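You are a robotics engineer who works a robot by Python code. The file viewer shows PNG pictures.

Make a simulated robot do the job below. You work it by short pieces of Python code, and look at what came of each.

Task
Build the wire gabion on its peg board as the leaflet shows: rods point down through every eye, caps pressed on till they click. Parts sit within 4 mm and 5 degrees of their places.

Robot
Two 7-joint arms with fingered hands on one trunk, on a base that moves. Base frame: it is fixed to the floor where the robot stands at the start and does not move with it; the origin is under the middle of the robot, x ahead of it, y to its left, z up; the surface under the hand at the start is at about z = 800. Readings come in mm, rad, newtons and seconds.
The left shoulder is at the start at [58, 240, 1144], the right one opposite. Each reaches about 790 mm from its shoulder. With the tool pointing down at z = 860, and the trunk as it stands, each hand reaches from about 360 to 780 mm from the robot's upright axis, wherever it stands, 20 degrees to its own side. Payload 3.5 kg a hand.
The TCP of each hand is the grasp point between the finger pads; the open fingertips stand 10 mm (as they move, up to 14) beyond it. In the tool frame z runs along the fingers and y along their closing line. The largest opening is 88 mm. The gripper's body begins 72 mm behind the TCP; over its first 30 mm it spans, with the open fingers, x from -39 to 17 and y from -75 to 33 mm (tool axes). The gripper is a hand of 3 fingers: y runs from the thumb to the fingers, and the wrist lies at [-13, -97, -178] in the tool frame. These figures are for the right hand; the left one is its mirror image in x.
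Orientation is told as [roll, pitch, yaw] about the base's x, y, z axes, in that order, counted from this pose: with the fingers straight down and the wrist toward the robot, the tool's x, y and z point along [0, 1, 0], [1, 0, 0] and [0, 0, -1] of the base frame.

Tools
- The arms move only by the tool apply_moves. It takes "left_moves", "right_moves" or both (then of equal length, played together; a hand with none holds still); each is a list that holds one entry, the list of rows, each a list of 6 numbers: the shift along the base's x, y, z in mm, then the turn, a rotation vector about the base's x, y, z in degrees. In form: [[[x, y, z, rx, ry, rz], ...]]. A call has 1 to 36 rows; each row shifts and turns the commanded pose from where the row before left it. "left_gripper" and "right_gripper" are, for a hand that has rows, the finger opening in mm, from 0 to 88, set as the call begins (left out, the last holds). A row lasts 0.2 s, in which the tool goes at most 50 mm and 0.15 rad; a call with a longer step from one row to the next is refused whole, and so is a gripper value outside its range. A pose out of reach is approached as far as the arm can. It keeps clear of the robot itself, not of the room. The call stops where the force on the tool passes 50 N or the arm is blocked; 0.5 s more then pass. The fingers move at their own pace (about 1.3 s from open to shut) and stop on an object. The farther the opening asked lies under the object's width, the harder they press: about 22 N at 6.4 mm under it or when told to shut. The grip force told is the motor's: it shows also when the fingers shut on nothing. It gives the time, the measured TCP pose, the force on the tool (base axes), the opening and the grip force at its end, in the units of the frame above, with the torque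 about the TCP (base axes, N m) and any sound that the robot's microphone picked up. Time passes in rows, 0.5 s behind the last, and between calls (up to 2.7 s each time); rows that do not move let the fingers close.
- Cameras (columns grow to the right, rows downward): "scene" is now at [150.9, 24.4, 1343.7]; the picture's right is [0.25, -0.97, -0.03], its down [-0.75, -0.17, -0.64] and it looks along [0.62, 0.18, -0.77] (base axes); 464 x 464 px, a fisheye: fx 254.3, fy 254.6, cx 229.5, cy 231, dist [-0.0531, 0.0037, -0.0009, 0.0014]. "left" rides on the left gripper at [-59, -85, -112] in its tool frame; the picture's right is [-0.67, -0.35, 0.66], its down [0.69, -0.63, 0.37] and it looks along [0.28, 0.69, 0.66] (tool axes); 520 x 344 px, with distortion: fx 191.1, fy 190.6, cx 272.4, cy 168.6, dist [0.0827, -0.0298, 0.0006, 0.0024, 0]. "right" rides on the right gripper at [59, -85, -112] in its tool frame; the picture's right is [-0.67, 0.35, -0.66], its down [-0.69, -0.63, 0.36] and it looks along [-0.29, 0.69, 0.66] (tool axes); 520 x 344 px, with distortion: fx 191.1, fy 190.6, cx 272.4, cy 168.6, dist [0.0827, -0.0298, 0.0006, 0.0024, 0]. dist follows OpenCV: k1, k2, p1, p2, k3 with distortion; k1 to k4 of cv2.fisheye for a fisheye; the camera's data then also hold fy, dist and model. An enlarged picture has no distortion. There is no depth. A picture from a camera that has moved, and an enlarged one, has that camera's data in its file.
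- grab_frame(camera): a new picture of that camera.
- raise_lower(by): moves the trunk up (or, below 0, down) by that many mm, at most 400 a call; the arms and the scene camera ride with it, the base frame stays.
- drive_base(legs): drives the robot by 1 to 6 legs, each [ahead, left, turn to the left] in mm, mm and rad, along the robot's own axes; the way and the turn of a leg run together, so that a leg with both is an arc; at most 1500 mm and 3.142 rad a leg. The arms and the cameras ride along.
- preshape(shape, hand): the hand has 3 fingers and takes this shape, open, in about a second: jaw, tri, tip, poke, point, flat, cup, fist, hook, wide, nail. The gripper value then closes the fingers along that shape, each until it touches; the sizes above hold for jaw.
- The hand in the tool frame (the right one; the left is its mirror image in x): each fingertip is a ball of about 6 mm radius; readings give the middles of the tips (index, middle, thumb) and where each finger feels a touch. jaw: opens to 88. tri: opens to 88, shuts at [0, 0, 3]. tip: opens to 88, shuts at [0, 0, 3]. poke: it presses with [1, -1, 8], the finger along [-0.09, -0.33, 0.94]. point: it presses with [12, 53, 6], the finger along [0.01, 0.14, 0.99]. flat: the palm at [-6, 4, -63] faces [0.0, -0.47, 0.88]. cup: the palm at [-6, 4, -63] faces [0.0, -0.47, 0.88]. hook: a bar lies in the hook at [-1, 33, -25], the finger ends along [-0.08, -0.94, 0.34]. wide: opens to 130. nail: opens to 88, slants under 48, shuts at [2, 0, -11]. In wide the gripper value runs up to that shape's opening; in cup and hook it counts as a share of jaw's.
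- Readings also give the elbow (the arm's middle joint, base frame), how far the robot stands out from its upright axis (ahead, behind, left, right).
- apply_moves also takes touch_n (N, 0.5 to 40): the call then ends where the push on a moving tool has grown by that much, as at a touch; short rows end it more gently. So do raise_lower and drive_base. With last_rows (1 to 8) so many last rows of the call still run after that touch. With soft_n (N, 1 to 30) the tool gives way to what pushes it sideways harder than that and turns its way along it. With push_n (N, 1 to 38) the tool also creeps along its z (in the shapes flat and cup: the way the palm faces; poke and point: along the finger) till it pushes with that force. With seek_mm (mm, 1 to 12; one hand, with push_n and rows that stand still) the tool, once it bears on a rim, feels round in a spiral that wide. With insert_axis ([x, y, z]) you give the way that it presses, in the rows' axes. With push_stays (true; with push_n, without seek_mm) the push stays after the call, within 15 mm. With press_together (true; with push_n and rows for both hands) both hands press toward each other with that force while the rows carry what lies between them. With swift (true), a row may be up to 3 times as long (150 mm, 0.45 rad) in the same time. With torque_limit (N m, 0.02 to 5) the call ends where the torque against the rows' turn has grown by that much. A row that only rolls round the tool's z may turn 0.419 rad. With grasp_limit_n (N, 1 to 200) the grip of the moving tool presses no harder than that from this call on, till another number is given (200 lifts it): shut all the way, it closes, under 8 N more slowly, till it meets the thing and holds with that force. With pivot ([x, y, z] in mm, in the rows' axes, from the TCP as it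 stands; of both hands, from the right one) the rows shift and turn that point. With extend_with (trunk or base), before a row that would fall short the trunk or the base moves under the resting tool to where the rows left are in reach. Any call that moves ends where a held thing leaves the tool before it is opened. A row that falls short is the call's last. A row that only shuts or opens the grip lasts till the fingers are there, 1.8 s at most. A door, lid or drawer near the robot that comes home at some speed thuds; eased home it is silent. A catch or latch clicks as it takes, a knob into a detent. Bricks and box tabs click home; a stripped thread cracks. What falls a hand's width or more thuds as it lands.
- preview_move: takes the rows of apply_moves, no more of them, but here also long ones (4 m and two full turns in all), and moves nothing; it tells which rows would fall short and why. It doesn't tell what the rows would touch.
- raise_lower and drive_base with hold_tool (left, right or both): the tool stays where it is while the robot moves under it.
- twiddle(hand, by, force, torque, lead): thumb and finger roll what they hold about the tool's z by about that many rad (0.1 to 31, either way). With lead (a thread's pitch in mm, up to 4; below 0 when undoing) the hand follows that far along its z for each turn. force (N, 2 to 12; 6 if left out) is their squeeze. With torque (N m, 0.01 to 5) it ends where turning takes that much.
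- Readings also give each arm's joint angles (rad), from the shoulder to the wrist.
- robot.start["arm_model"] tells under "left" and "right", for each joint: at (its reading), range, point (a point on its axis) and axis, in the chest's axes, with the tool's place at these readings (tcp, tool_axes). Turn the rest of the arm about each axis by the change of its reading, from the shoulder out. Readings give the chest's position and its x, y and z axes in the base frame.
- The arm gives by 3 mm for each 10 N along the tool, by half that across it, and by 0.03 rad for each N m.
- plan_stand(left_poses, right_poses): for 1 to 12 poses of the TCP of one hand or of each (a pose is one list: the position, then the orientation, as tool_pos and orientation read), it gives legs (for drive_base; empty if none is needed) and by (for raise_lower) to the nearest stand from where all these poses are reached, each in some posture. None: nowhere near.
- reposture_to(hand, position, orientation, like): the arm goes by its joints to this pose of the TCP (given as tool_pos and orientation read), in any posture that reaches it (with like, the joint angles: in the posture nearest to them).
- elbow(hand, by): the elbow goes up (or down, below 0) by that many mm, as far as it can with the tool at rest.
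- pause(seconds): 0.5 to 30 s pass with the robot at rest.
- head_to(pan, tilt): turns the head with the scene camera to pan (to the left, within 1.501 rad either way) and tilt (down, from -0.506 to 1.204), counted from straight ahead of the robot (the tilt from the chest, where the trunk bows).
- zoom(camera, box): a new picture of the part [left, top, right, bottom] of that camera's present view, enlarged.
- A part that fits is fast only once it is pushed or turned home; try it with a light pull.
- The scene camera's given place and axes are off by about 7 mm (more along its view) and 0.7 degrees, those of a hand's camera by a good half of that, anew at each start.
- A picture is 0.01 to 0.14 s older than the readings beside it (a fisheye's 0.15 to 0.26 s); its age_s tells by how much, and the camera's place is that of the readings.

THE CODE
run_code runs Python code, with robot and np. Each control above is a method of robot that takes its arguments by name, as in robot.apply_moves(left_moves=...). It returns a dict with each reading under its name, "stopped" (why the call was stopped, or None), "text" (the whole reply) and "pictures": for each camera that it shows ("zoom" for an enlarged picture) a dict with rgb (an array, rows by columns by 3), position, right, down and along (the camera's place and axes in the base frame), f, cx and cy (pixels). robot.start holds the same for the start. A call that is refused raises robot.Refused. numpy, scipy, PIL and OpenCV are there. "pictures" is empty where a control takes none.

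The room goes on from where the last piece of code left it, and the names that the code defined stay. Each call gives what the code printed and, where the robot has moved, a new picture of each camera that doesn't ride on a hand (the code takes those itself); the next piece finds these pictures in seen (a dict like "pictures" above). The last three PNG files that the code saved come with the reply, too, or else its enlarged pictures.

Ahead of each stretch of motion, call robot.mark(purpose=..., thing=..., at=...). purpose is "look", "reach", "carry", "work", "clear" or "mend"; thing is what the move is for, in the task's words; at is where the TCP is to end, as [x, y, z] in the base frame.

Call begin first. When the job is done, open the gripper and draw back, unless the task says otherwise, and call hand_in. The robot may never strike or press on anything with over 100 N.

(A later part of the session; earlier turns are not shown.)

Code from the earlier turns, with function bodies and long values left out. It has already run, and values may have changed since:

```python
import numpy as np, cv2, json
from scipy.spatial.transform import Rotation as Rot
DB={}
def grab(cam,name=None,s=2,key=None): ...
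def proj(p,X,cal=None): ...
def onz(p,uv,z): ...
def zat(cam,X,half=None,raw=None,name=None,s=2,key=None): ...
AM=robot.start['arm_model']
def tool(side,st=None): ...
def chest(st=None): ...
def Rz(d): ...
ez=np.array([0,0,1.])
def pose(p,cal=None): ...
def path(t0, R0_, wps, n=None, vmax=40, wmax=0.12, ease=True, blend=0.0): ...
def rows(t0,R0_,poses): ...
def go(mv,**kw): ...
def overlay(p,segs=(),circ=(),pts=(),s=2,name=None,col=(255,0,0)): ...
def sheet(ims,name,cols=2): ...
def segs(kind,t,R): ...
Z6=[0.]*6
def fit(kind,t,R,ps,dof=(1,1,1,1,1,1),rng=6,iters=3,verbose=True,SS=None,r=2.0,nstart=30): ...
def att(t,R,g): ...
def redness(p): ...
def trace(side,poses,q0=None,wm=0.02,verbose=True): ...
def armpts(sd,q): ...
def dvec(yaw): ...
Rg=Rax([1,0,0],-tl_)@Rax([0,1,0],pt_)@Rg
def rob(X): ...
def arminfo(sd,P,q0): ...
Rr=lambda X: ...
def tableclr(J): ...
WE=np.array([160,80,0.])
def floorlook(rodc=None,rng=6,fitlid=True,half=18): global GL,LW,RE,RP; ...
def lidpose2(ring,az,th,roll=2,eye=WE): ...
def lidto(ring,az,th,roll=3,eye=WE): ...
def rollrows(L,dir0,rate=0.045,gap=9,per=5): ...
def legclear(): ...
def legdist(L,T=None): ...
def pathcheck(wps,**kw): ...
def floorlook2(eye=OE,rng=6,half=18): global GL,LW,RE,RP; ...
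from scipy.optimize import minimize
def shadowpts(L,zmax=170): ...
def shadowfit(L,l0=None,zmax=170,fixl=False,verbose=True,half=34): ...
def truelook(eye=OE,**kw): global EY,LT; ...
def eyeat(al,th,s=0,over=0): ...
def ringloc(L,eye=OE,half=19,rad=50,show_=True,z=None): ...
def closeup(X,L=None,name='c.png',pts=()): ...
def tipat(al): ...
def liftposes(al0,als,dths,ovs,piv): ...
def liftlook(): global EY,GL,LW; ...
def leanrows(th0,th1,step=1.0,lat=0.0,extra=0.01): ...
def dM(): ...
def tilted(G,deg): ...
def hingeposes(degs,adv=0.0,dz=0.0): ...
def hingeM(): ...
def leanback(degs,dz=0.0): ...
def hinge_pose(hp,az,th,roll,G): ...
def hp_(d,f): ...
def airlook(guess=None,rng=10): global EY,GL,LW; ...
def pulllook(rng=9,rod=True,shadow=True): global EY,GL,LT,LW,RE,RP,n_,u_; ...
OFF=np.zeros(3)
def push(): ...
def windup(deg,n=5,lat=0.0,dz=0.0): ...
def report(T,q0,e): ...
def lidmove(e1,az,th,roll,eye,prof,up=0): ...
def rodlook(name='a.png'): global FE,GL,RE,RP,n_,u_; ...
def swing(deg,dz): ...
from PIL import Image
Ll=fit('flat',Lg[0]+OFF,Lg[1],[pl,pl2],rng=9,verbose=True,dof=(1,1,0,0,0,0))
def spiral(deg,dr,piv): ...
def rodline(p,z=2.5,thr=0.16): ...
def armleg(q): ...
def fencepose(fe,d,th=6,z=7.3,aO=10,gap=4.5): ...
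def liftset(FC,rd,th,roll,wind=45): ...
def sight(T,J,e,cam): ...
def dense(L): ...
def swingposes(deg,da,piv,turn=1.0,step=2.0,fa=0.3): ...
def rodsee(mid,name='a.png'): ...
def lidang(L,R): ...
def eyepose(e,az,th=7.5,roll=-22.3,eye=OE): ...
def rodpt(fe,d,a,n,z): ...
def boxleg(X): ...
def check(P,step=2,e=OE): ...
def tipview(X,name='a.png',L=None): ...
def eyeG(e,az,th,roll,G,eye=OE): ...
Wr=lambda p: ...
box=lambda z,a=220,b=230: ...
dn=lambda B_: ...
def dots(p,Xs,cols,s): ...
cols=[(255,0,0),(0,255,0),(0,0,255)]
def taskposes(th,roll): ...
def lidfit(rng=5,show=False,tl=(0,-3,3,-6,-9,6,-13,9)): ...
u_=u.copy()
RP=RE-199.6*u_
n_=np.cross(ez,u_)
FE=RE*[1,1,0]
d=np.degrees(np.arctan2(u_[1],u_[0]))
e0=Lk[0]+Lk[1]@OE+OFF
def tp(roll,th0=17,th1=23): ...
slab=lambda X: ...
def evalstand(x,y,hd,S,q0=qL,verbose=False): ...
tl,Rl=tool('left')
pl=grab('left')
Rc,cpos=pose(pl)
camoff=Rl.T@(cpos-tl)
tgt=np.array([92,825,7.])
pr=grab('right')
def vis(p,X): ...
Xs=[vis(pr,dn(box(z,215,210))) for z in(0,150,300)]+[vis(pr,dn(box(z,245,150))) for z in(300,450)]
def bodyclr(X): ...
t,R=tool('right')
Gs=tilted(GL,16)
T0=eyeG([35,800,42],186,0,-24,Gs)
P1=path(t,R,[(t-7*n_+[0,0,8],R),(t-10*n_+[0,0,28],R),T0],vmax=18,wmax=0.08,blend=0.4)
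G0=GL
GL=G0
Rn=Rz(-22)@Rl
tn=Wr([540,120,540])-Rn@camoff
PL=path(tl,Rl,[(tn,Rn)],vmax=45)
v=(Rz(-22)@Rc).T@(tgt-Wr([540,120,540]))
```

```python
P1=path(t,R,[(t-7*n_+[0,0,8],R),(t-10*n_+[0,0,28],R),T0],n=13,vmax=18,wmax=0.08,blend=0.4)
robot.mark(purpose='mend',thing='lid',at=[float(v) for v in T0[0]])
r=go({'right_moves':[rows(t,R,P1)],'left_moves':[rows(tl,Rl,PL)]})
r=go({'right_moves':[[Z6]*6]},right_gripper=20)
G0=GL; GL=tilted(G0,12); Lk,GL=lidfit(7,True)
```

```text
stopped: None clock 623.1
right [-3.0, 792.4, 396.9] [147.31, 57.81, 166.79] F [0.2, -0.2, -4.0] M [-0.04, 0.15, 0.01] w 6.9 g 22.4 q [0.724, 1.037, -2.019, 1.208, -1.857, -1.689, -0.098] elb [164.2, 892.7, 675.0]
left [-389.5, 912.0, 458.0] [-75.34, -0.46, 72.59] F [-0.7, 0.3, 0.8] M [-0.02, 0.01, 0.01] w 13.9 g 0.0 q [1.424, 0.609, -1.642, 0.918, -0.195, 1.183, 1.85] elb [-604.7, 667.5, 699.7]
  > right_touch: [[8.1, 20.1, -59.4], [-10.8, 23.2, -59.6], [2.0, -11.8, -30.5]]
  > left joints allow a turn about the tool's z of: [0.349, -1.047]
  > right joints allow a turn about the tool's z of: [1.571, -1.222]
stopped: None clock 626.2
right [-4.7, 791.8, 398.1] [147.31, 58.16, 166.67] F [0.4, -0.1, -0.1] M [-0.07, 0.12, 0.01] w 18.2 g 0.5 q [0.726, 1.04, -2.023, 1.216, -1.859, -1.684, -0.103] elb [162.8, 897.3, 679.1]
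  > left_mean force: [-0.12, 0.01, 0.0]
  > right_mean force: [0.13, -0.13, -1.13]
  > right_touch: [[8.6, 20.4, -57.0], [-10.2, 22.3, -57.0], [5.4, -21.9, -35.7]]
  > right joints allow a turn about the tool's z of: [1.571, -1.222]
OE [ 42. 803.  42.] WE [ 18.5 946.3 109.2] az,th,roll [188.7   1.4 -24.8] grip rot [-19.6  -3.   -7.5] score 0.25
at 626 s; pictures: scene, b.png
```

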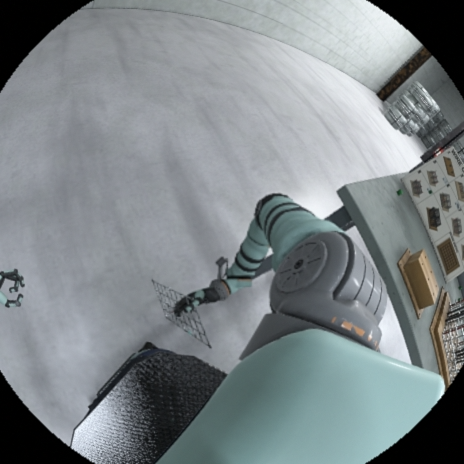

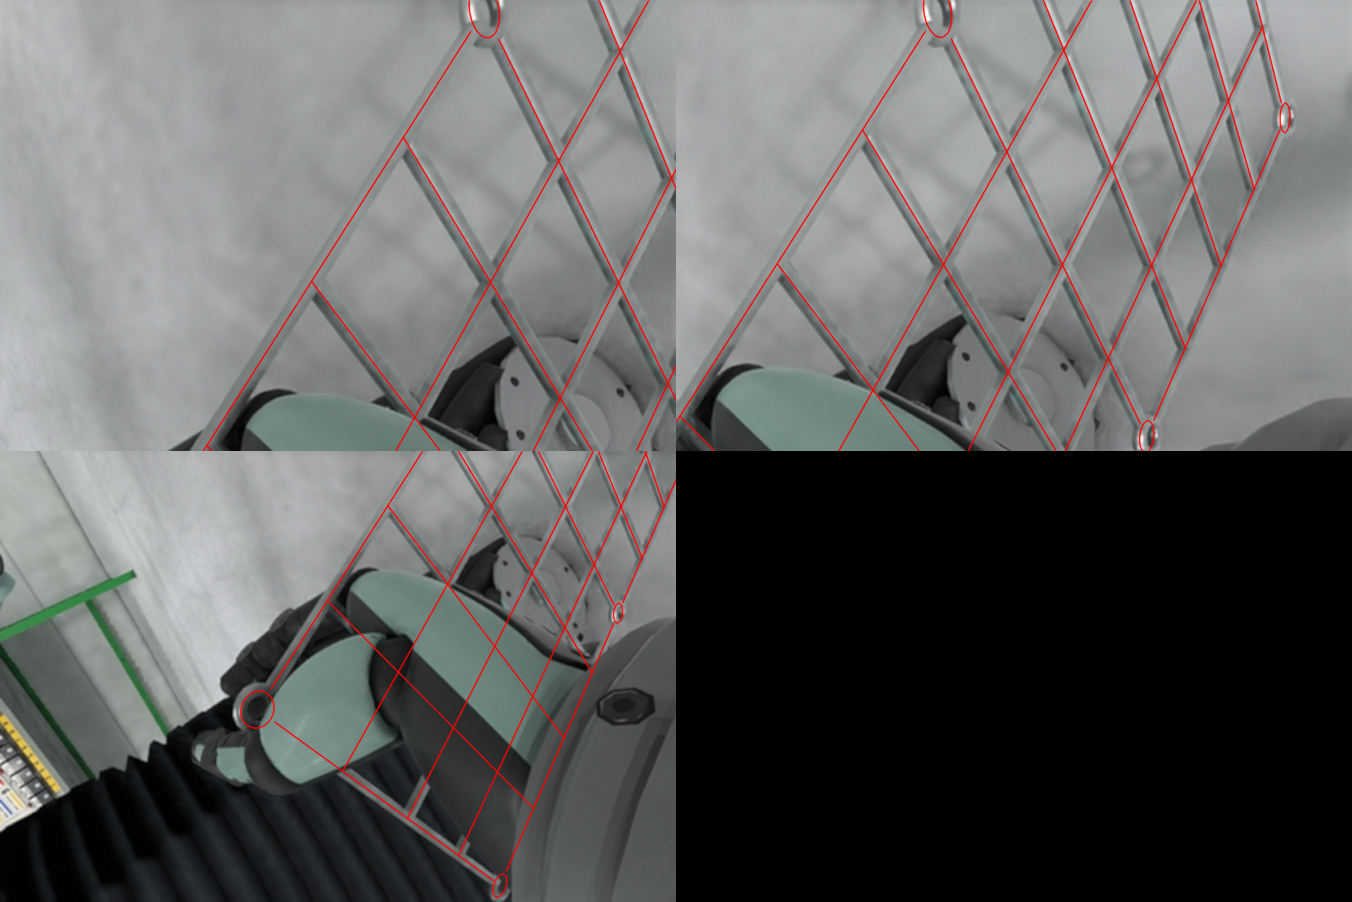

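```python
r=go({'right_moves':[[Z6]*3]},right_gripper=0,grasp_limit_n=6)
Lk,GL=lidfit(5)
r=go({'right_moves':[[Z6]*2]},right_gripper=0,grasp_limit_n=200)
Lk,GL=lidfit(5)
pl=zat('left',RP+[20,0,20],half=30); Image.fromarray(overlay(pl,s=2,pts=[RP])).save('b.png')
```

```text
stopped: None clock 627.1
right [-4.6, 791.8, 398.1] [147.31, 58.16, 166.67] F [1.2, -0.2, 0.0] M [-0.07, 0.1, 0.0] w 19.2 g 3.9 q [0.726, 1.04, -2.023, 1.216, -1.859, -1.684, -0.103] elb [162.8, 897.3, 679.1]
  > left_mean force: [0.01, 0.07, -0.11]
  > right_mean force: [0.21, 0.09, -0.03]
  > right_touch: [[8.5, 20.1, -57.9], [-10.7, 22.8, -57.8], [5.1, -21.6, -36.8]]
  > right joints allow a turn about the tool's z of: [1.571, -1.222]
OE [ 42.1 801.7  41.8] WE [ 18.1 945.2 108.3] az,th,roll [188.9   1.3 -24.6] grip rot [-19.5  -3.1  -7.1] score 0.25
stopped: None clock 627.9
right [-4.6, 791.9, 398.1] [147.31, 58.16, 166.56] F [0.2, -0.2, 0.1] M [-0.04, 0.1, 0.0] w 14.2 g 15.0 q [0.726, 1.04, -2.021, 1.215, -1.859, -1.684, -0.103] elb [162.8, 897.3, 679.1]
  > left_mean force: [0.08, -0.16, -0.59]
  > right_mean force: [-0.36, -0.06, -0.19]
  > right_touch: [[7.5, 19.9, -59.1], [-9.5, 22.0, -57.9], [2.8, -18.9, -36.8]]
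  > right joints allow a turn about the tool's z of: [1.571, -1.222]
OE [ 52.6 791.5  42.9] WE [ 30.1 937.8 103.8] az,th,roll [187.5   3.  -22.4] grip rot [-21.2  -1.6  -5.1] score 0.24
at 628 s; pictures: scene, b.png
```

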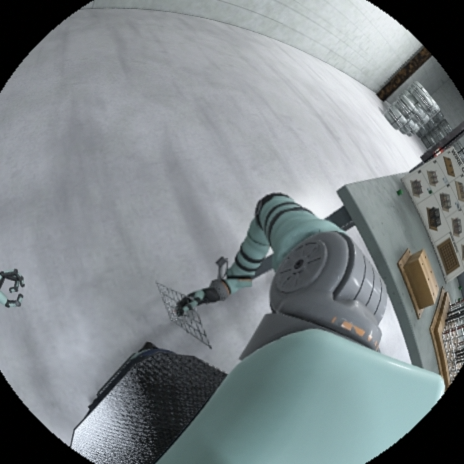

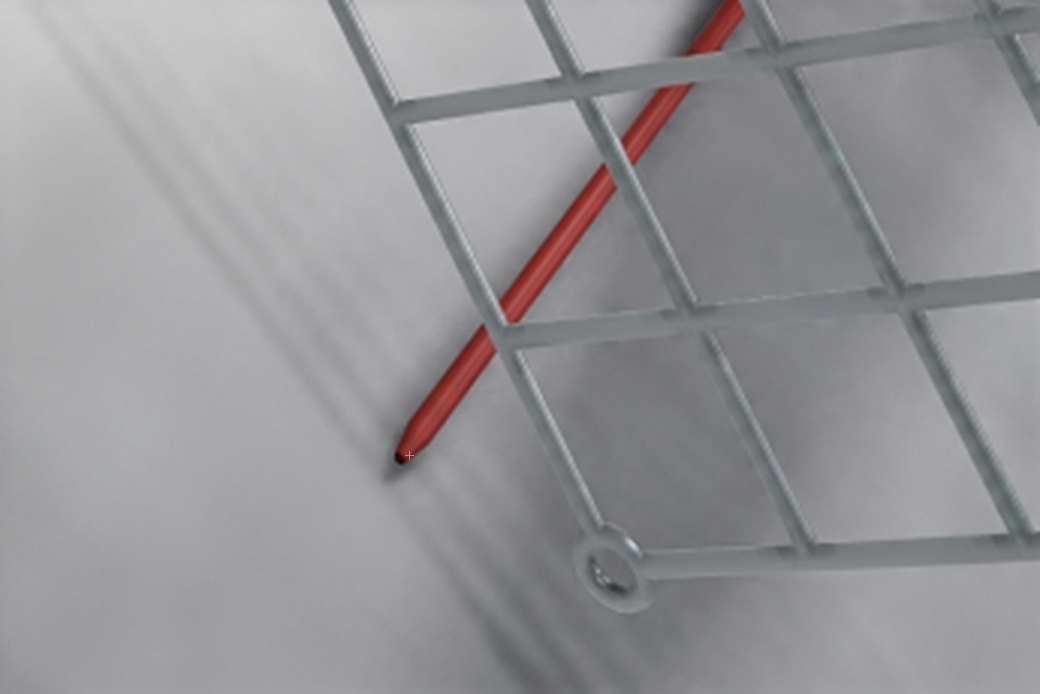

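```python
t,R=tool('right'); G0=GL; GL=tilted(G0,-2)
W=[eyeG([48,880,62],186,10,-6,GL,WE),eyeG(rodpt(FE,d,-18,8,36),185,17,7,GL,WE),eyeG(rodpt(FE,d,-17,0,24),180+d,19,12,GL,WE)]
P1=path(t,R,W,vmax=28,wmax=0.1,blend=0.6); qs=check(P1,2)
assert min(q[3] for q in qs)>0.5 and min(bodyclr(rob(dense(att(*T,GL)))) for T in P1)>12
robot.mark(purpose='mend',thing='rod on the floor',at=[float(v) for v in P1[-1][0]])
r=go({'right_moves':[rows(t,R,P1)+[Z6,Z6]]})
Lk,GL=lidfit(5)
def leftfit(L0,X,rng=6,show=True,pts=()):
    ps=[zat('left',X,half=24),zat('left',L0[0]+L0[1]@[110,30,0],half=44)]
    L=fit('flat',*L0,ps,rng=rng,verbose=False,dof=(1,1,0,0,0,0)); L=fit('flat',*L,ps,rng=1,verbose=False,dof=(1,1,0,0,0,1),nstart=4)
    if show: Image.fromarray(overlay(ps[0],segs('flat',*L),s=2.4,pts=pts)).save('b.png')
    return L,ps
e0=Lk[0]+Lk[1]@WE+OFF; Ll,ps=leftfit((Lk[0]+OFF,Lk[1]),(e0+RP)/2,pts=[RP]); print(Ll[0]+Ll[1]@WE,e0)
```

```text
0 OE [ 63.6 781.3  41.7] WE [ 41.2 930.2  95.8] lid-leg 241 wrist [189. 835. 396.] arm-leg 107 cam-leg 184 body 65 err 0.0 [0.72, 1.04, -1.99, 1.21, -1.88, -1.64, -0.05]
2 OE [ 67.1 736.3  42.5] WE [ 46.5 892.8  68.4] lid-leg 244 wrist [168. 848. 392.] arm-leg 127 cam-leg 209 body 51 err 0.0 [0.75, 1.02, -1.96, 1.21, -1.92, -1.54, 0.13]
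4 OE [ 63.8 695.9  47.5] WE [ 49.3 855.3  46.4] lid-leg 248 wrist [138. 858. 383.] arm-leg 155 cam-leg 240 body 29 err 0.0 [0.79, 0.99, -1.94, 1.2, -1.94, -1.41, 0.29]
6 OE [ 54.8 667.5  54.8] WE [ 50.  825.3  29. ] lid-leg 248 wrist [108. 875. 369.] arm-leg 177 cam-leg 271 body 8 err 0.0 [0.83, 0.92, -1.92, 1.13, -1.95, -1.3, 0.48]
7 OE [ 52.6 665.   55.5] WE [ 50.6 821.9  24. ] lid-leg 248 wrist [103. 883. 363.] arm-leg 182 cam-leg 277 body 6 err 0.0 [0.83, 0.89, -1.91, 1.08, -1.97, -1.3, 0.56]
Traceback (most recent call last):
  File "code395", line 4, in <module>
    assert min(q[3] for q in qs)>0.5 and min(bodyclr(rob(dense(att(*T,GL)))) for T in P1)>12
           ^^^^^^^^^^^^^^^^^^^^^^^^^^^^^^^^^^^^^^^^^^^^^^^^^^^^^^^^^^^^^^^^^^^^^^^^^^^^^^^^^
AssertionError
at 628 s; pictures: none, as the robot has not moved
```

```python
W=[eyeG([52,890,62],186,8,-4,GL,WE),eyeG(rodpt(FE,d,-16,14,36),185,13,12,GL,WE),eyeG(rodpt(FE,d,-16,0,24),180+d,15,19,GL,WE)]
P1=path(t,R,W,vmax=28,wmax=0.1,blend=0.6); qs=check(P1,2)
assert min(q[3] for q in qs)>0.5 and min(bodyclr(rob(dense(att(*T,GL)))) for T in P1)>20
robot.mark(purpose='mend',thing='rod on the floor',at=[float(v) for v in P1[-1][0]])
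r=go({'right_moves':[rows(t,R,P1)+[Z6,Z6]]})
Lk,GL=lidfit(5)
def leftfit(L0,X,rng=6,show=True,pts=()):
    ps=[zat('left',X,half=24),zat('left',L0[0]+L0[1]@[110,30,0],half=44)]
    L=fit('flat',*L0,ps,rng=rng,verbose=False,dof=(1,1,0,0,0,0)); L=fit('flat',*L,ps,rng=1,verbose=False,dof=(1,1,0,0,0,1),nstart=4)
    if show: Image.fromarray(overlay(ps[0],segs('flat',*L),s=2.4,pts=pts)).save('b.png')
    return L,ps
e0=Lk[0]+Lk[1]@WE+OFF; Ll,ps=leftfit((Lk[0]+OFF,Lk[1]),(e0+RP)/2,pts=[RP]); print(Ll[0]+Ll[1]@WE,e0)
```

```text
0 OE [ 63.9 783.7  42.3] WE [ 41.7 932.6  96.3] lid-leg 240 wrist [192. 838. 396.] arm-leg 104 cam-leg 182 body 68 err 0.0 [0.72, 1.04, -1.99, 1.2, -1.88, -1.66, -0.03]
2 OE [ 68.8 748.   45.1] WE [ 48.8 904.7  70.5] lid-leg 240 wrist [181. 862. 390.] arm-leg 113 cam-leg 199 body 65 err 0.0 [0.74, 1.03, -1.94, 1.15, -1.92, -1.64, 0.22]
4 OE [ 67.1 713.2  53.7] WE [ 52.3 872.5  50.5] lid-leg 243 wrist [163. 882. 381.] arm-leg 132 cam-leg 223 body 55 err 0.0 [0.76, 0.99, -1.91, 1.08, -1.93, -1.6, 0.46]
6 OE [ 58.  681.9  66.5] WE [ 51.2 838.8  35.7] lid-leg 247 wrist [140. 900. 367.] arm-leg 159 cam-leg 251 body 38 err 0.0 [0.79, 0.93, -1.89, 0.99, -1.95, -1.54, 0.69]
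8 OE [ 50.6 670.1  74.3] WE [ 51.6 821.9  24. ] lid-leg 248 wrist [127. 922. 350.] arm-leg 178 cam-leg 269 body 31 err 0.0 [0.79, 0.83, -1.86, 0.8, -1.95, -1.58, 0.95]
stopped: None clock 630.2
right [-74.7, 905.4, 319.9] [-128.8, 58.1, -128.46] F [-0.5, -0.1, 0.0] M [0.29, 0.21, -0.04] w 10.2 g 21.5 q [0.84, 0.82, -1.991, 0.803, -1.812, -1.627, 0.913] elb [100.2, 895.7, 636.9]
  > left_mean force: [-0.24, -0.08, 0.31]
  > right_mean force: [0.16, 0.52, -0.15]
  > right_touch: [[7.8, 19.9, -58.8], [-10.0, 23.9, -58.2], [2.8, -17.8, -36.9]]
  > right joints allow a turn about the tool's z of: [0.349, -1.571]
OE [ 41.8 681.5  62.2] WE [ 46.  835.5  19. ] az,th,roll [182.6  14.5  16.2] grip rot [-22.4  -0.8  -7.2] score 0.26
[ 46.2 836.6  18.4] [ 46.  835.5  19. ]
at 630 s; pictures: scene, b.png
```

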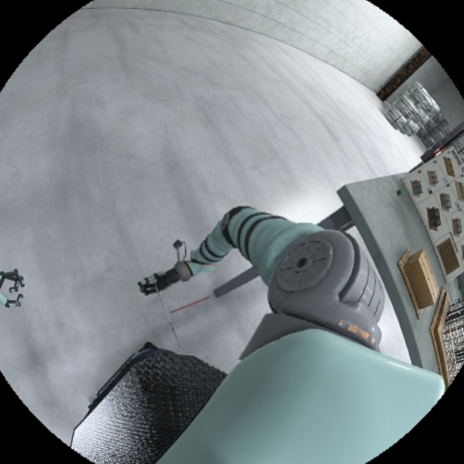

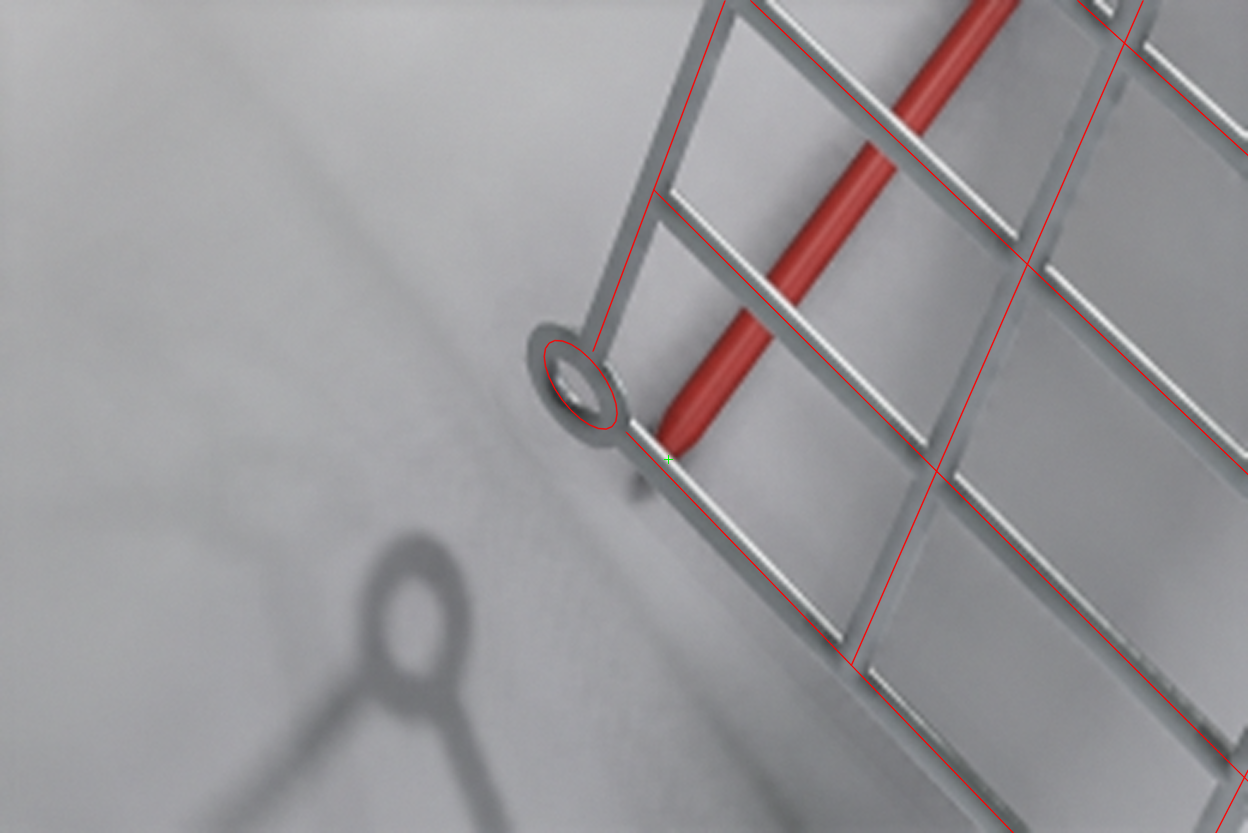

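```python
def leftrel(Lk,zrod=2.5,show=True,name='b.png'):
    # eye and rod in the left camera's own frame
    e0=Lk[0]+Lk[1]@WE+OFF; Ll,ps=leftfit((Lk[0]+OFF,Lk[1]),e0+10*u_,show=False,rng=4); e=Ll[0]+Ll[1]@WE
    p=zat('left',e0+70*u_,half=40); B0,B1,ub=rodline(p,z=zrod,thr=0.2); nb=np.cross(ez,ub)
    print('left cam: eye',e,'rod from',B0,'to',B1,'dir %.2f'%np.degrees(np.arctan2(ub[1],ub[0])),'| a %.1f n %.2f'%((e-B0)@ub,(e-B0)@nb))
    if show:
        uv=proj(ps[0],e)[0]; a=overlay(ps[0],s=4); b=overlay(ps[0],segs('flat',*Ll),s=4,pts=[B0]); x,y=int(uv[0]*4),int(uv[1]*4); c=lambda im: im[max(y-350,0):y+350,max(x-380,0):x+380]
        sheet([c(a),c(b)],name)
    return e,B0,ub
e,B0,ub=leftrel(Lk,show=False); nl=(e-B0)@np.cross(ez,ub); e0=Lk[0]+Lk[1]@WE+OFF; print((e0-RP)@n_)
t,R=tool('right'); az0,th0,ro0=lidang(Lk,R)
tg=e0-nl*n_+u_*(-12-(e0-RP)@u_); tg[2]=9.5
P1=path(t,R,[eyeG(tg,180+d,15.5,ro0,GL,WE)],vmax=7,wmax=0.02); check(P1,5)
r=go({'right_moves':[rows(t,R,P1)+[Z6,Z6]]})
Lk,GL=lidfit(4); e,B0,ub=leftrel(Lk)
```

```text
left cam: eye [ 46.2 836.6  18.4] rod from [ 69.2 824.6   2.5] to [266.3 840.8   2.5] dir 4.69 | a -22.0 n 13.79
13.99985138833026
0 OE [ 43.7 679.8  60.9] WE [ 47.3 833.9  17.8] lid-leg 251 wrist [126. 920. 347.] arm-leg 178 cam-leg 270 body 29 err 0.0 [0.83, 0.8, -1.96, 0.78, -1.84, -1.62, 0.93]
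4 OE [ 56.7 668.4  52.4] WE [ 56.  822.5   9.5] lid-leg 243 wrist [126. 911. 340.] arm-leg 175 cam-leg 266 body 28 err 0.0 [0.78, 0.78, -1.9, 0.73, -1.94, -1.59, 0.93]
stopped: None clock 631.7
right [-72.4, 887.1, 307.8] [-127.37, 58.67, -125.13] F [0.4, 0.2, 0.1] M [0.27, 0.19, 0.02] w 10.2 g 22.2 q [0.819, 0.78, -2.005, 0.754, -1.831, -1.625, 0.902] elb [96.7, 888.6, 627.2]
  > left_mean force: [0.21, 0.35, 0.32]
  > right_mean force: [-0.13, 0.25, -0.31]
  > right_touch: [[7.5, 20.4, -59.2], [-9.9, 23.2, -58.4], [1.8, -18.8, -37.0]]
  > right joints allow a turn about the tool's z of: [0.175, -1.571]
OE [ 57.6 668.7  50.2] WE [ 57.1 823.    7.9] az,th,roll [184.5  15.4  15.9] grip rot [-22.3  -0.7  -7.5] score 0.26
left cam: eye [ 57.5 823.8   6.2] rod from [ 70.1 824.4   2.5] to [265.5 840.9   2.5] dir 4.80 | a -12.6 n 0.43
at 632 s; pictures: scene, b.png
```

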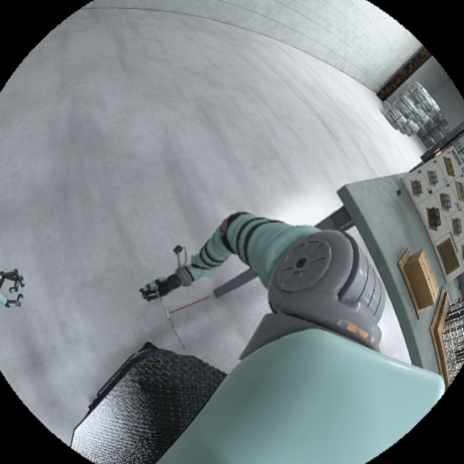

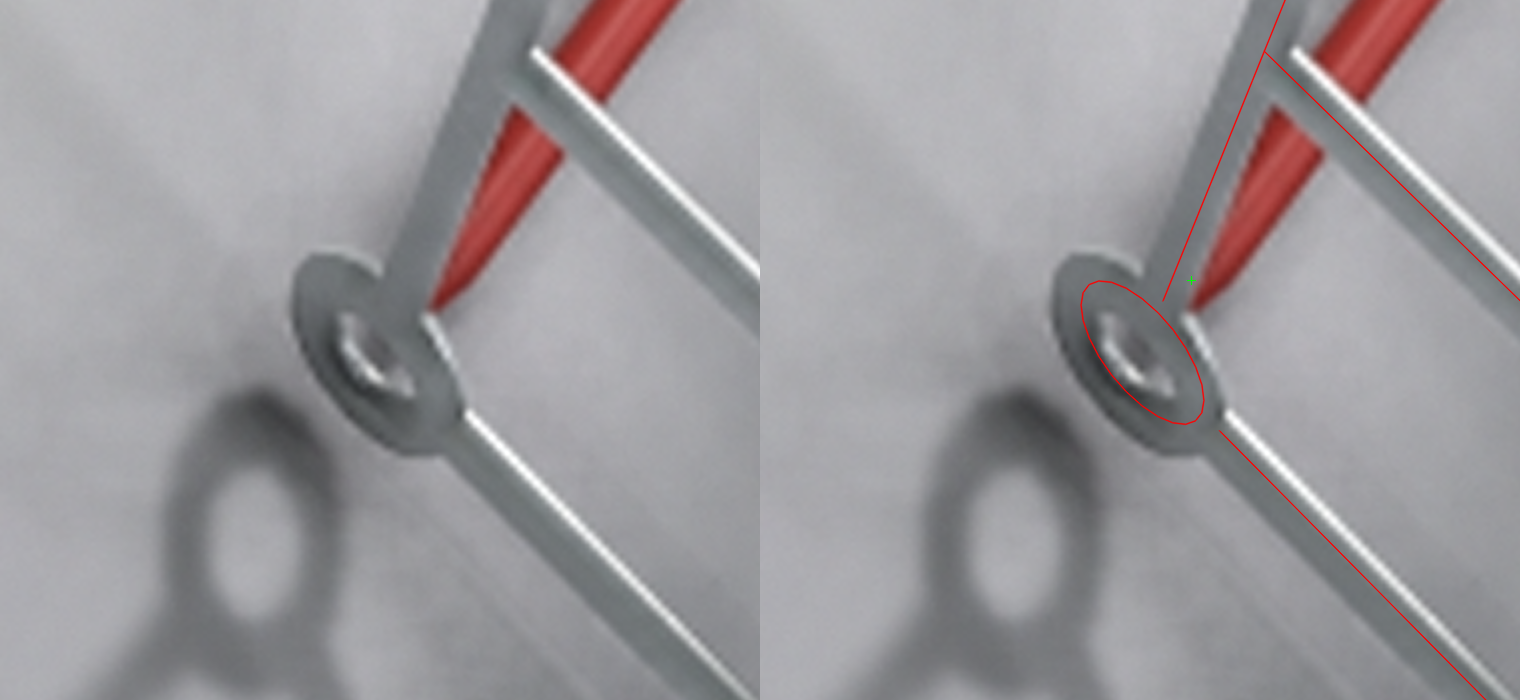

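```python
t,R=tool('right'); robot.mark(purpose='mend',thing='rod on the floor',at=[float(v) for v in t+50*u_])
row=lambda D: [float(v) for v in np.r_[D,0,0,0]]
r=go({'right_moves':[[row([0,0,-0.8]),row([0,0,-0.5])]+[Z6]*4]},push_n=1.0,insert_axis=[0,0,-1]); print(tool('right')[0]-t)
Lk,GL=lidfit(4); e,B0,ub=leftrel(Lk)
RL0=np.array([69.2,824.6,2.5]); uL=dvec(4.69); nL=np.cross(ez,uL); print('n vs first line %.2f'%((e-RL0)@nL))
```

```text
stopped: None clock 633.1
right [-71.7, 886.3, 306.3] [-127.02, 58.79, -124.85] F [-1.4, 1.2, 1.6] M [0.26, 0.01, 0.01] w 10.2 g 22.1 q [0.813, 0.766, -2.004, 0.73, -1.829, -1.628, 0.915] elb [99.6, 884.7, 623.1]
  > left_mean force: [-0.36, 0.19, 0.06]
  > right_mean force: [-0.45, 0.52, 0.4]
  > right_touch: [[8.2, 19.9, -58.4], [-9.7, 22.6, -58.1], [2.2, -18.9, -36.6]]
  > right joints allow a turn about the tool's z of: [0.175, -1.396]
[ 0.7 -0.8 -1.5]
OE [ 55.7 667.   49.5] WE [ 56.4 821.3   7. ] az,th,roll [184.2  15.8  16. ] grip rot [-22.4  -0.4  -7.5] score 0.26
left cam: eye [ 56.5 823.4   6.1] rod from [ 70.3 824.4   2.5] to [265.8 840.8   2.5] dir 4.79 | a -13.8 n 0.09
n vs first line -0.19
at 633 s; pictures: scene, b.png
```

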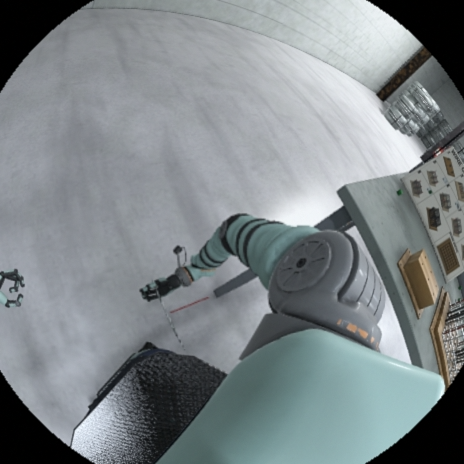

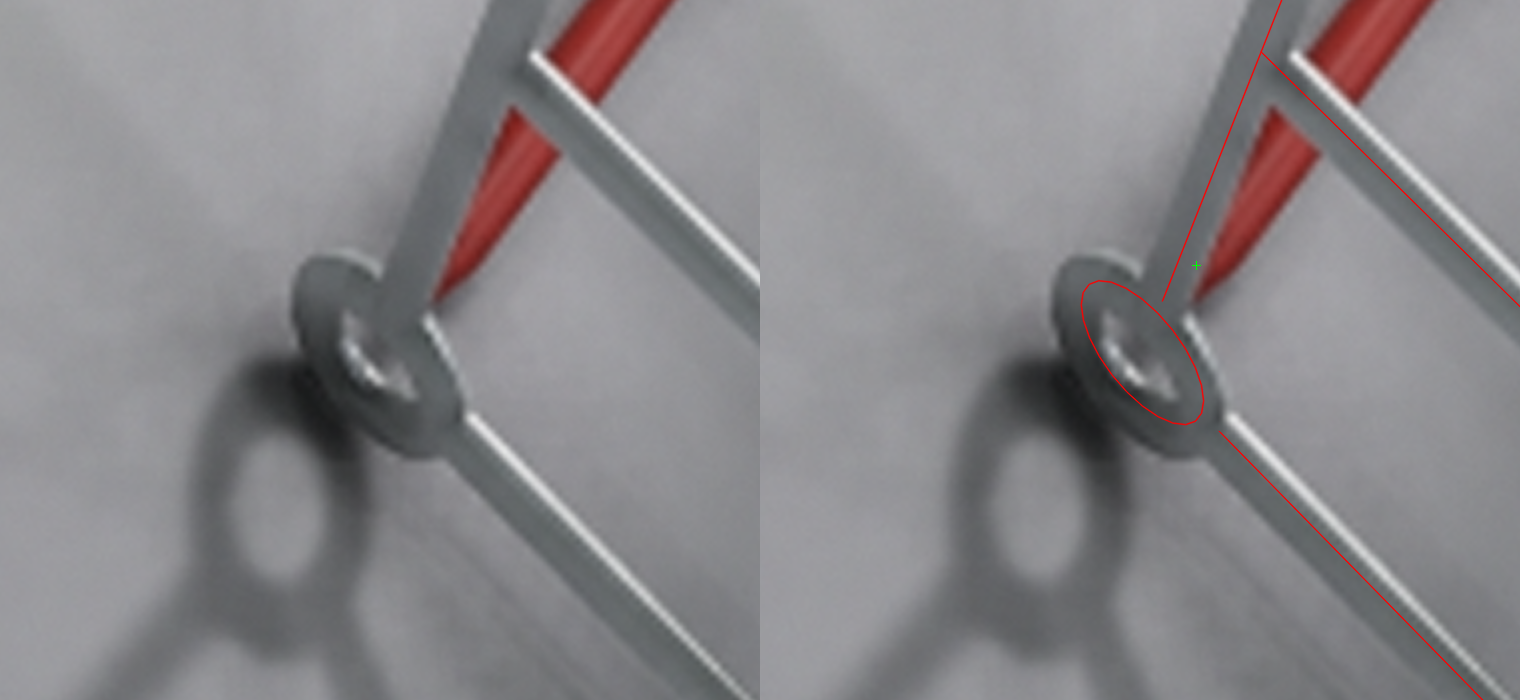

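```python
t,R=tool('right')
rw=[row(2.75*u_+[0,0,h]) for h in(0.7,0.7,0.7,0.6,0.4,0.3,0.2,0.1)]
r=go({'right_moves':[rw+[Z6,Z6]]},push_n=1.0,insert_axis=[0,0,-1]); print(tool('right')[0]-t)
Lk,GL=lidfit(4); e,B0,ub=leftrel(Lk); print('n vs first line %.2f'%((e-RL0)@nL))
```

```text
stopped: None clock 635.3
right [-51.3, 888.7, 306.8] [-126.8, 58.44, -124.73] F [-0.9, 0.6, 0.2] M [0.09, 0.17, -0.05] w 8.5 g 21.9 q [0.771, 0.768, -1.983, 0.66, -1.822, -1.707, 0.976] elb [103.6, 873.2, 625.5]
  > left_mean force: [0.32, -0.11, -0.03]
  > right_mean force: [-0.51, -0.1, -0.26]
  > right_touch: [[6.5, 20.5, -58.9], [-10.4, 23.0, -58.4], [2.6, -18.8, -37.5]]
  > right joints allow a turn about the tool's z of: [0.175, -1.396]
[20.4  2.4  0.5]
OE [ 76.3 662.8  55.4] WE [ 76.9 815.9   9.1] az,th,roll [184.5  15.1  17.5] grip rot [-21.9  -0.4  -6.5] score 0.27
left cam: eye [ 77.4 817.4   6.9] rod from [ 73.7 822.7   2.5] to [274.7 839.3   2.5] dir 4.74 | a 3.3 n -5.56
n vs first line -7.85
at 635 s; pictures: scene, b.png
```

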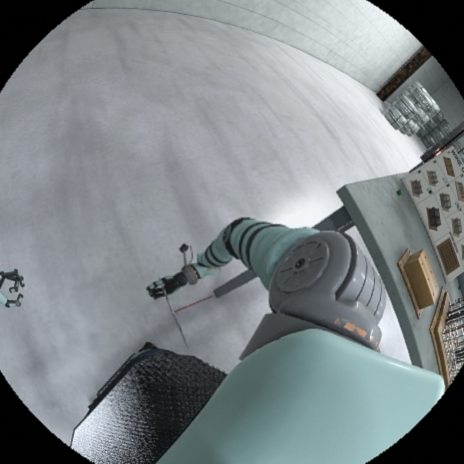

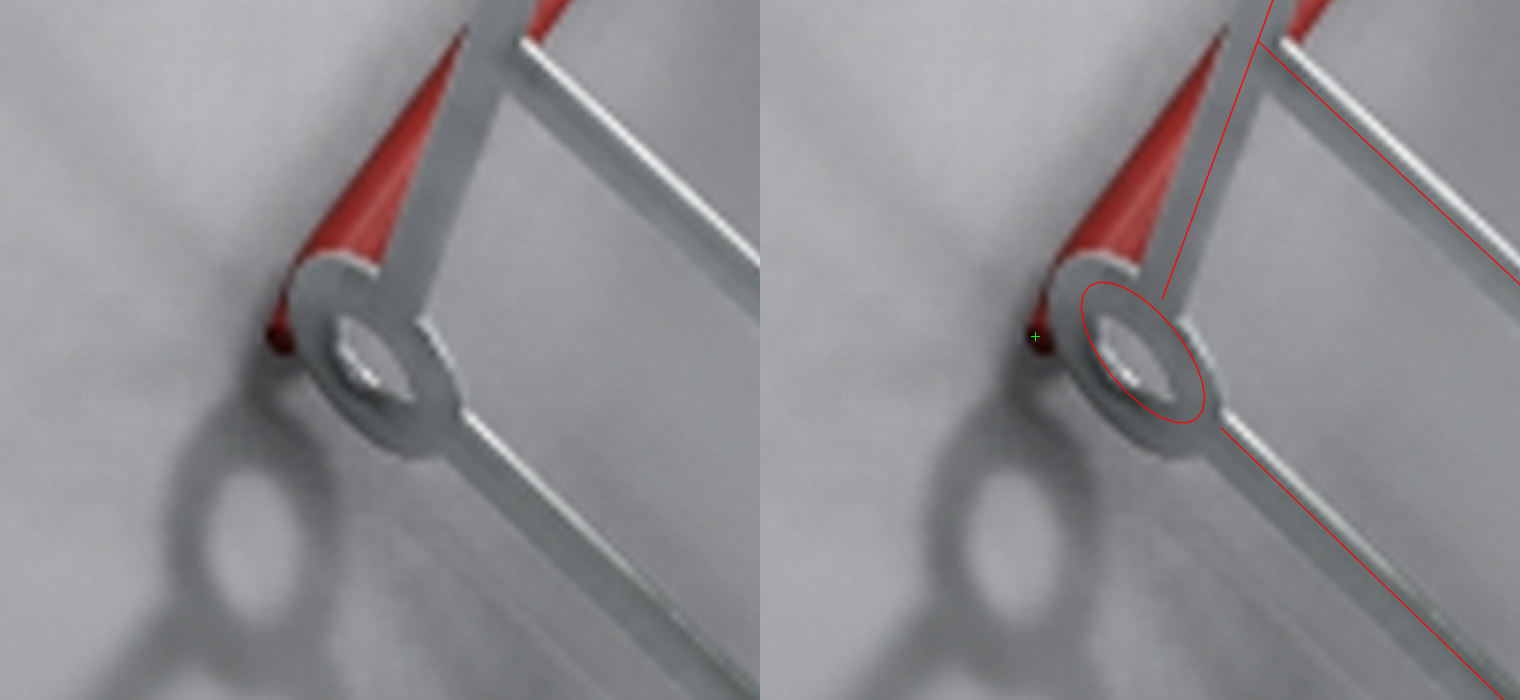

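```python
t,R=tool('right'); robot.mark(purpose='mend',thing='rod on the floor',at=[float(v) for v in t-12*u_+5.5*n_])
rw=[row(-4*u_-0.5*n_),row(-5*u_),row(-3*u_+3*n_),row(3.0*n_+[0,0,-0.8]),Z6,Z6]
r=go({'right_moves':[rw]}); print(tool('right')[0]-t)
Lk,GL=lidfit(4)
from scipy.ndimage import map_coordinates, gaussian_filter
TH=np.linspace(0,2*np.pi,40,endpoint=False)
def ringshadow(p,Ll,l=None,dzs=np.arange(-4,14,0.1)):
    # slide the lid along the view ray (dz) and the shadow sideways until the ring's shadow fits
    g_=gaussian_filter(np.asarray(p['rgb'],float).mean(2),0.8); cam=pose(p)[1]; e=Ll[0]+Ll[1]@WE; rayv=(cam-e)/(cam-e)[2]
    rp=lambda r_: e+r_*(np.cos(TH)[:,None]*Ll[1][:,0]+np.sin(TH)[:,None]*Ll[1][:,1])
    ring=rp(5.7); up=ring[:,2]>e[2]-2.5; inner=rp(1.2); outer=rp(10.5)[up]
    def I(X,dz,l):
        X=X+rayv*dz; S=X-np.r_[l,1]*X[:,2:3]; uv=proj(p,S); return map_coordinates(g_,[uv[:,1],uv[:,0]],order=1,mode='nearest').mean()
    cost=lambda dz,l: I(ring[up],dz,l)-0.6*I(inner,dz,l)-0.4*I(outer,dz,l)
    return cost,e,rayv
keys=list(DB.keys())[-40:]; print(keys[-12:], type(DB[keys[-1]]))
```

```text
stopped: None clock 636.6
right [-63.1, 893.7, 306.0] [-126.97, 58.73, -124.73] F [0.1, 0.2, -0.4] M [0.2, 0.15, -0.03] w 8.9 g 22.1 q [0.796, 0.761, -1.988, 0.672, -1.829, -1.676, 0.967] elb [97.6, 878.9, 625.6]
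  > left_mean force: [0.32, -0.12, 0.54]
  > right_mean force: [-0.21, 0.08, 0.02]
  > right_touch: [[8.3, 19.9, -59.0], [-10.0, 23.3, -58.2], [2.5, -18.5, -37.9]]
  > right joints allow a turn about the tool's z of: [0.175, -1.396]
[-11.8   5.   -0.8]
OE [ 62.4 673.1  51.2] WE [ 63.7 827.1   7.7] az,th,roll [184.   15.4  16.4] grip rot [-22.   -0.1  -7.3] score 0.27
['z3635', 'z3636', 'z3637', 'z3638', 'z3639', 'z3640', 'z3641', 'z3642', 'z3643', 'z3644', 'z3645', 'z3646'] <class 'dict'>
at 637 s; pictures: scene, 6148_zoom.png, 6149_zoom.png, 6150_zoom.png
```

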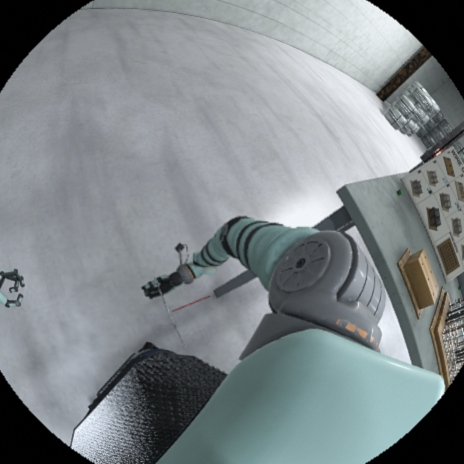

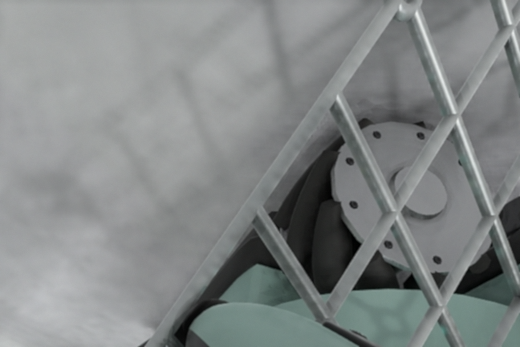

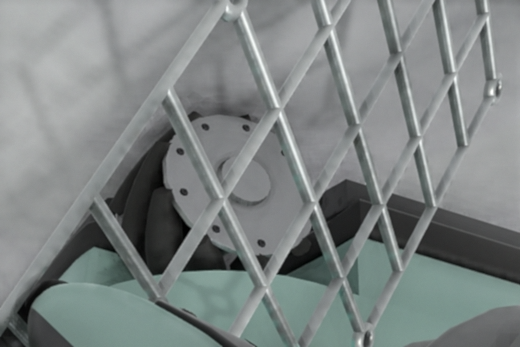

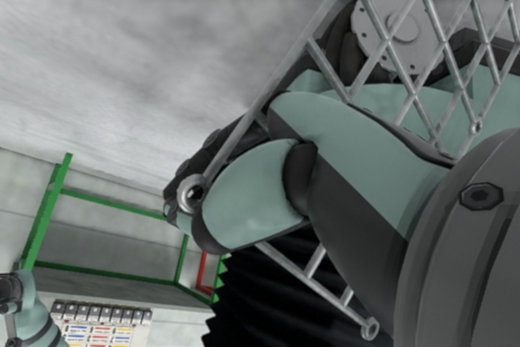

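```python
lk=[k for k in DB if k.startswith('z') and int(k[1:])>3625 and DB[k]['rgb'].shape[1]==520]
print([(k,round(DB[k]['f'])) for k in lk])
def shadowcentre(p,e,guess):
    g_=gaussian_filter(np.asarray(p['rgb'],float).mean(2),1.0); return g_
e,B0,ub=leftrel(Lk)
```

```text
[('z3626', 2335), ('z3629', 1606), ('z3631', 1604), ('z3632', 1710), ('z3633', 2133), ('z3634', 1172), ('z3635', 2133), ('z3636', 1172), ('z3637', 1278), ('z3638', 2133), ('z3639', 1173), ('z3640', 1282), ('z3641', 2133), ('z3642', 1173), ('z3643', 1282), ('z3644', 2137), ('z3645', 1175), ('z3646', 1282)]
left cam: eye [ 63.9 827.7   6.8] rod from [ 76.4 827.5   2.5] to [274.  844.5   2.5] dir 4.91 | a -12.4 n 1.23
at 637 s; pictures: b.png
```

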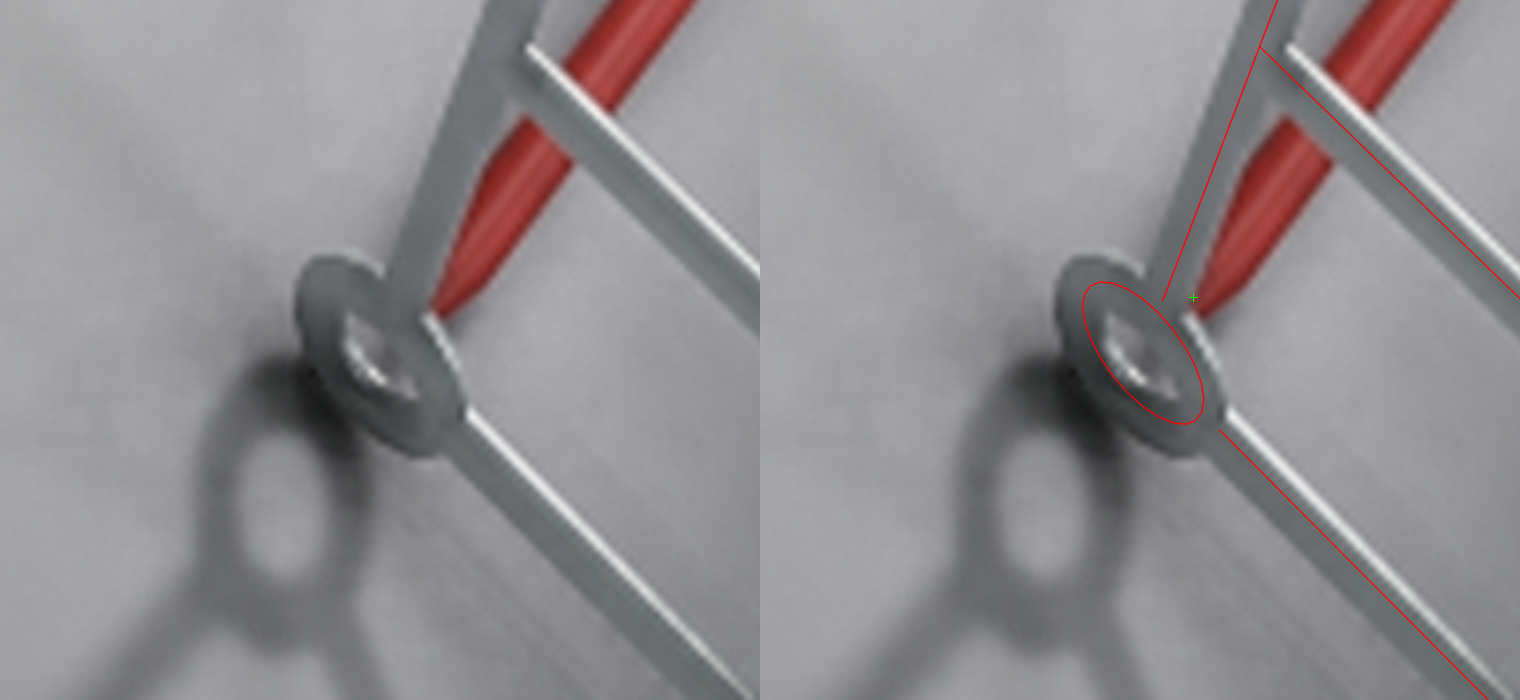

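```python
p_touch=DB['z3638']
def shadow_h(p,Ll,l,show=False):
    cost,e,rayv=ringshadow(p,Ll); dzs=np.arange(-3,12,0.05)
    c=[cost(dz,l) for dz in dzs]; dz=dzs[int(np.argmin(c))]; return e+rayv*dz,min(c)
# calibrate the light on the present (touching) picture
e0=Lk[0]+Lk[1]@WE+OFF; Ll,ps=leftfit((Lk[0]+OFF,Lk[1]),e0+10*u_,show=False,rng=4)
cost,e,rayv=ringshadow(ps[0],Ll); zc=5.7*np.cos(np.radians(15.4))+2; dz=zc-e[2]
best=min((cost(dz,np.array([a_,b_])),a_,b_) for a_ in np.arange(-1.5,1.5,0.05) for b_ in np.arange(-1.5,1.5,0.05)); print(best)
res_=minimize(lambda l: cost(dz,l),np.array(best[1:]),method='Nelder-Mead'); LL=res_.x; print(LL.round(3).tolist(),res_.fun,shadow_h(ps[0],Ll,LL))
def leftrel(Lk,show=True,name='b.png'):
    e0=Lk[0]+Lk[1]@WE+OFF; Ll,ps=leftfit((Lk[0]+OFF,Lk[1]),e0+10*u_,show=False,rng=4); e=Ll[0]+Ll[1]@WE
    es,c=shadow_h(ps[0],Ll,LL); th=np.radians(lidang(Ll,tool('right')[1])[1])
    p=zat('left',e0+90*u_,half=44); m=redness(p)>0.2; yy,xx=np.nonzero(m); X=onz(p,np.c_[xx,yy].astype(float),2.5); X=X[(X-es)@u_>35]; c0=X.mean(0); ub=np.linalg.svd(X-c0,full_matrices=False)[2][0]; ub*=np.sign(ub[0]); nb=np.cross(ez,ub); B1=c0+ub*((X-c0)@ub).max(); B0=B1-197.5*ub
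    print('left cam: eye',es.round(2).tolist(),'gap to floor %.2f (fit %.0f)'%(es[2]-5.7*np.cos(th)-2,c),'| rod',B0,B1,'dir %.2f'%np.degrees(np.arctan2(ub[1],ub[0])),'| a %.1f n %.2f'%((es-B0)@ub,(es-B0)@nb))
    if show:
        uv=proj(ps[0],e)[0]; a=overlay(ps[0],s=4); b=overlay(ps[0],segs('flat',*Ll),s=4,pts=[B0]); x,y=int(uv[0]*4),int(uv[1]*4); c=lambda im: im[max(y-350,0):y+350,max(x-380,0):x+380]
        sheet([c(a),c(b)],name)
    return es,B0,ub
es,B0,ub=leftrel(Lk,show=False)
t,R=tool('right'); nl=(es-B0)@np.cross(ez,ub)
rw=[row([0,0,1.1]),row(1.5*u_-nl*n_),row(2*u_),row(2*u_),row(1*u_),Z6,Z6]
r=go({'right_moves':[rw]}); print(tool('right')[0]-t)
Lk,GL=lidfit(4); es,B0,ub=leftrel(Lk)
```

```text
(np.float64(-42.96422089869871), np.float64(-0.7499999999999993), np.float64(1.3322676295501878e-15))
[-0.761, 0.0] -43.09827988334907 (array([ 63.3, 827.7,   7.4]), np.float64(-43.10415096889571))
left cam: eye [63.32, 827.73, 7.37] gap to floor -0.13 (fit -45) | rod [ 77.7 827.9   2.5] [274.5 844.4   2.5] dir 4.81 | a -14.3 n 1.06
stopped: None clock 638.2
right [-55.1, 893.5, 307.0] [-126.91, 58.73, -124.62] F [-1.2, 0.4, 0.9] M [0.19, 0.1, 0.01] w 8.8 g 22.2 q [0.785, 0.766, -1.984, 0.661, -1.829, -1.693, 0.977] elb [101.6, 877.0, 623.4]
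  > left_mean force: [-0.18, 0.15, 0.05]
  > right_mean force: [-1.16, 0.66, 1.23]
  > right_touch: [[7.9, 19.9, -59.1], [-9.6, 22.9, -57.3], [2.6, -19.2, -38.1]]
  > right joints allow a turn about the tool's z of: [0.175, -1.396]
[ 8.  -0.2  1. ]
OE [ 72.1 673.1  50.9] WE [ 71.7 827.1   7.4] az,th,roll [184.5  15.1  16.3] grip rot [-21.8  -0.7  -7.2] score 0.26
left cam: eye [65.86, 828.47, 10.28] gap to floor 2.77 (fit -53) | rod [ 77.2 827.8   2.5] [274.  844.3   2.5] dir 4.78 | a -11.2 n 1.56
at 638 s; pictures: scene, b.png
```

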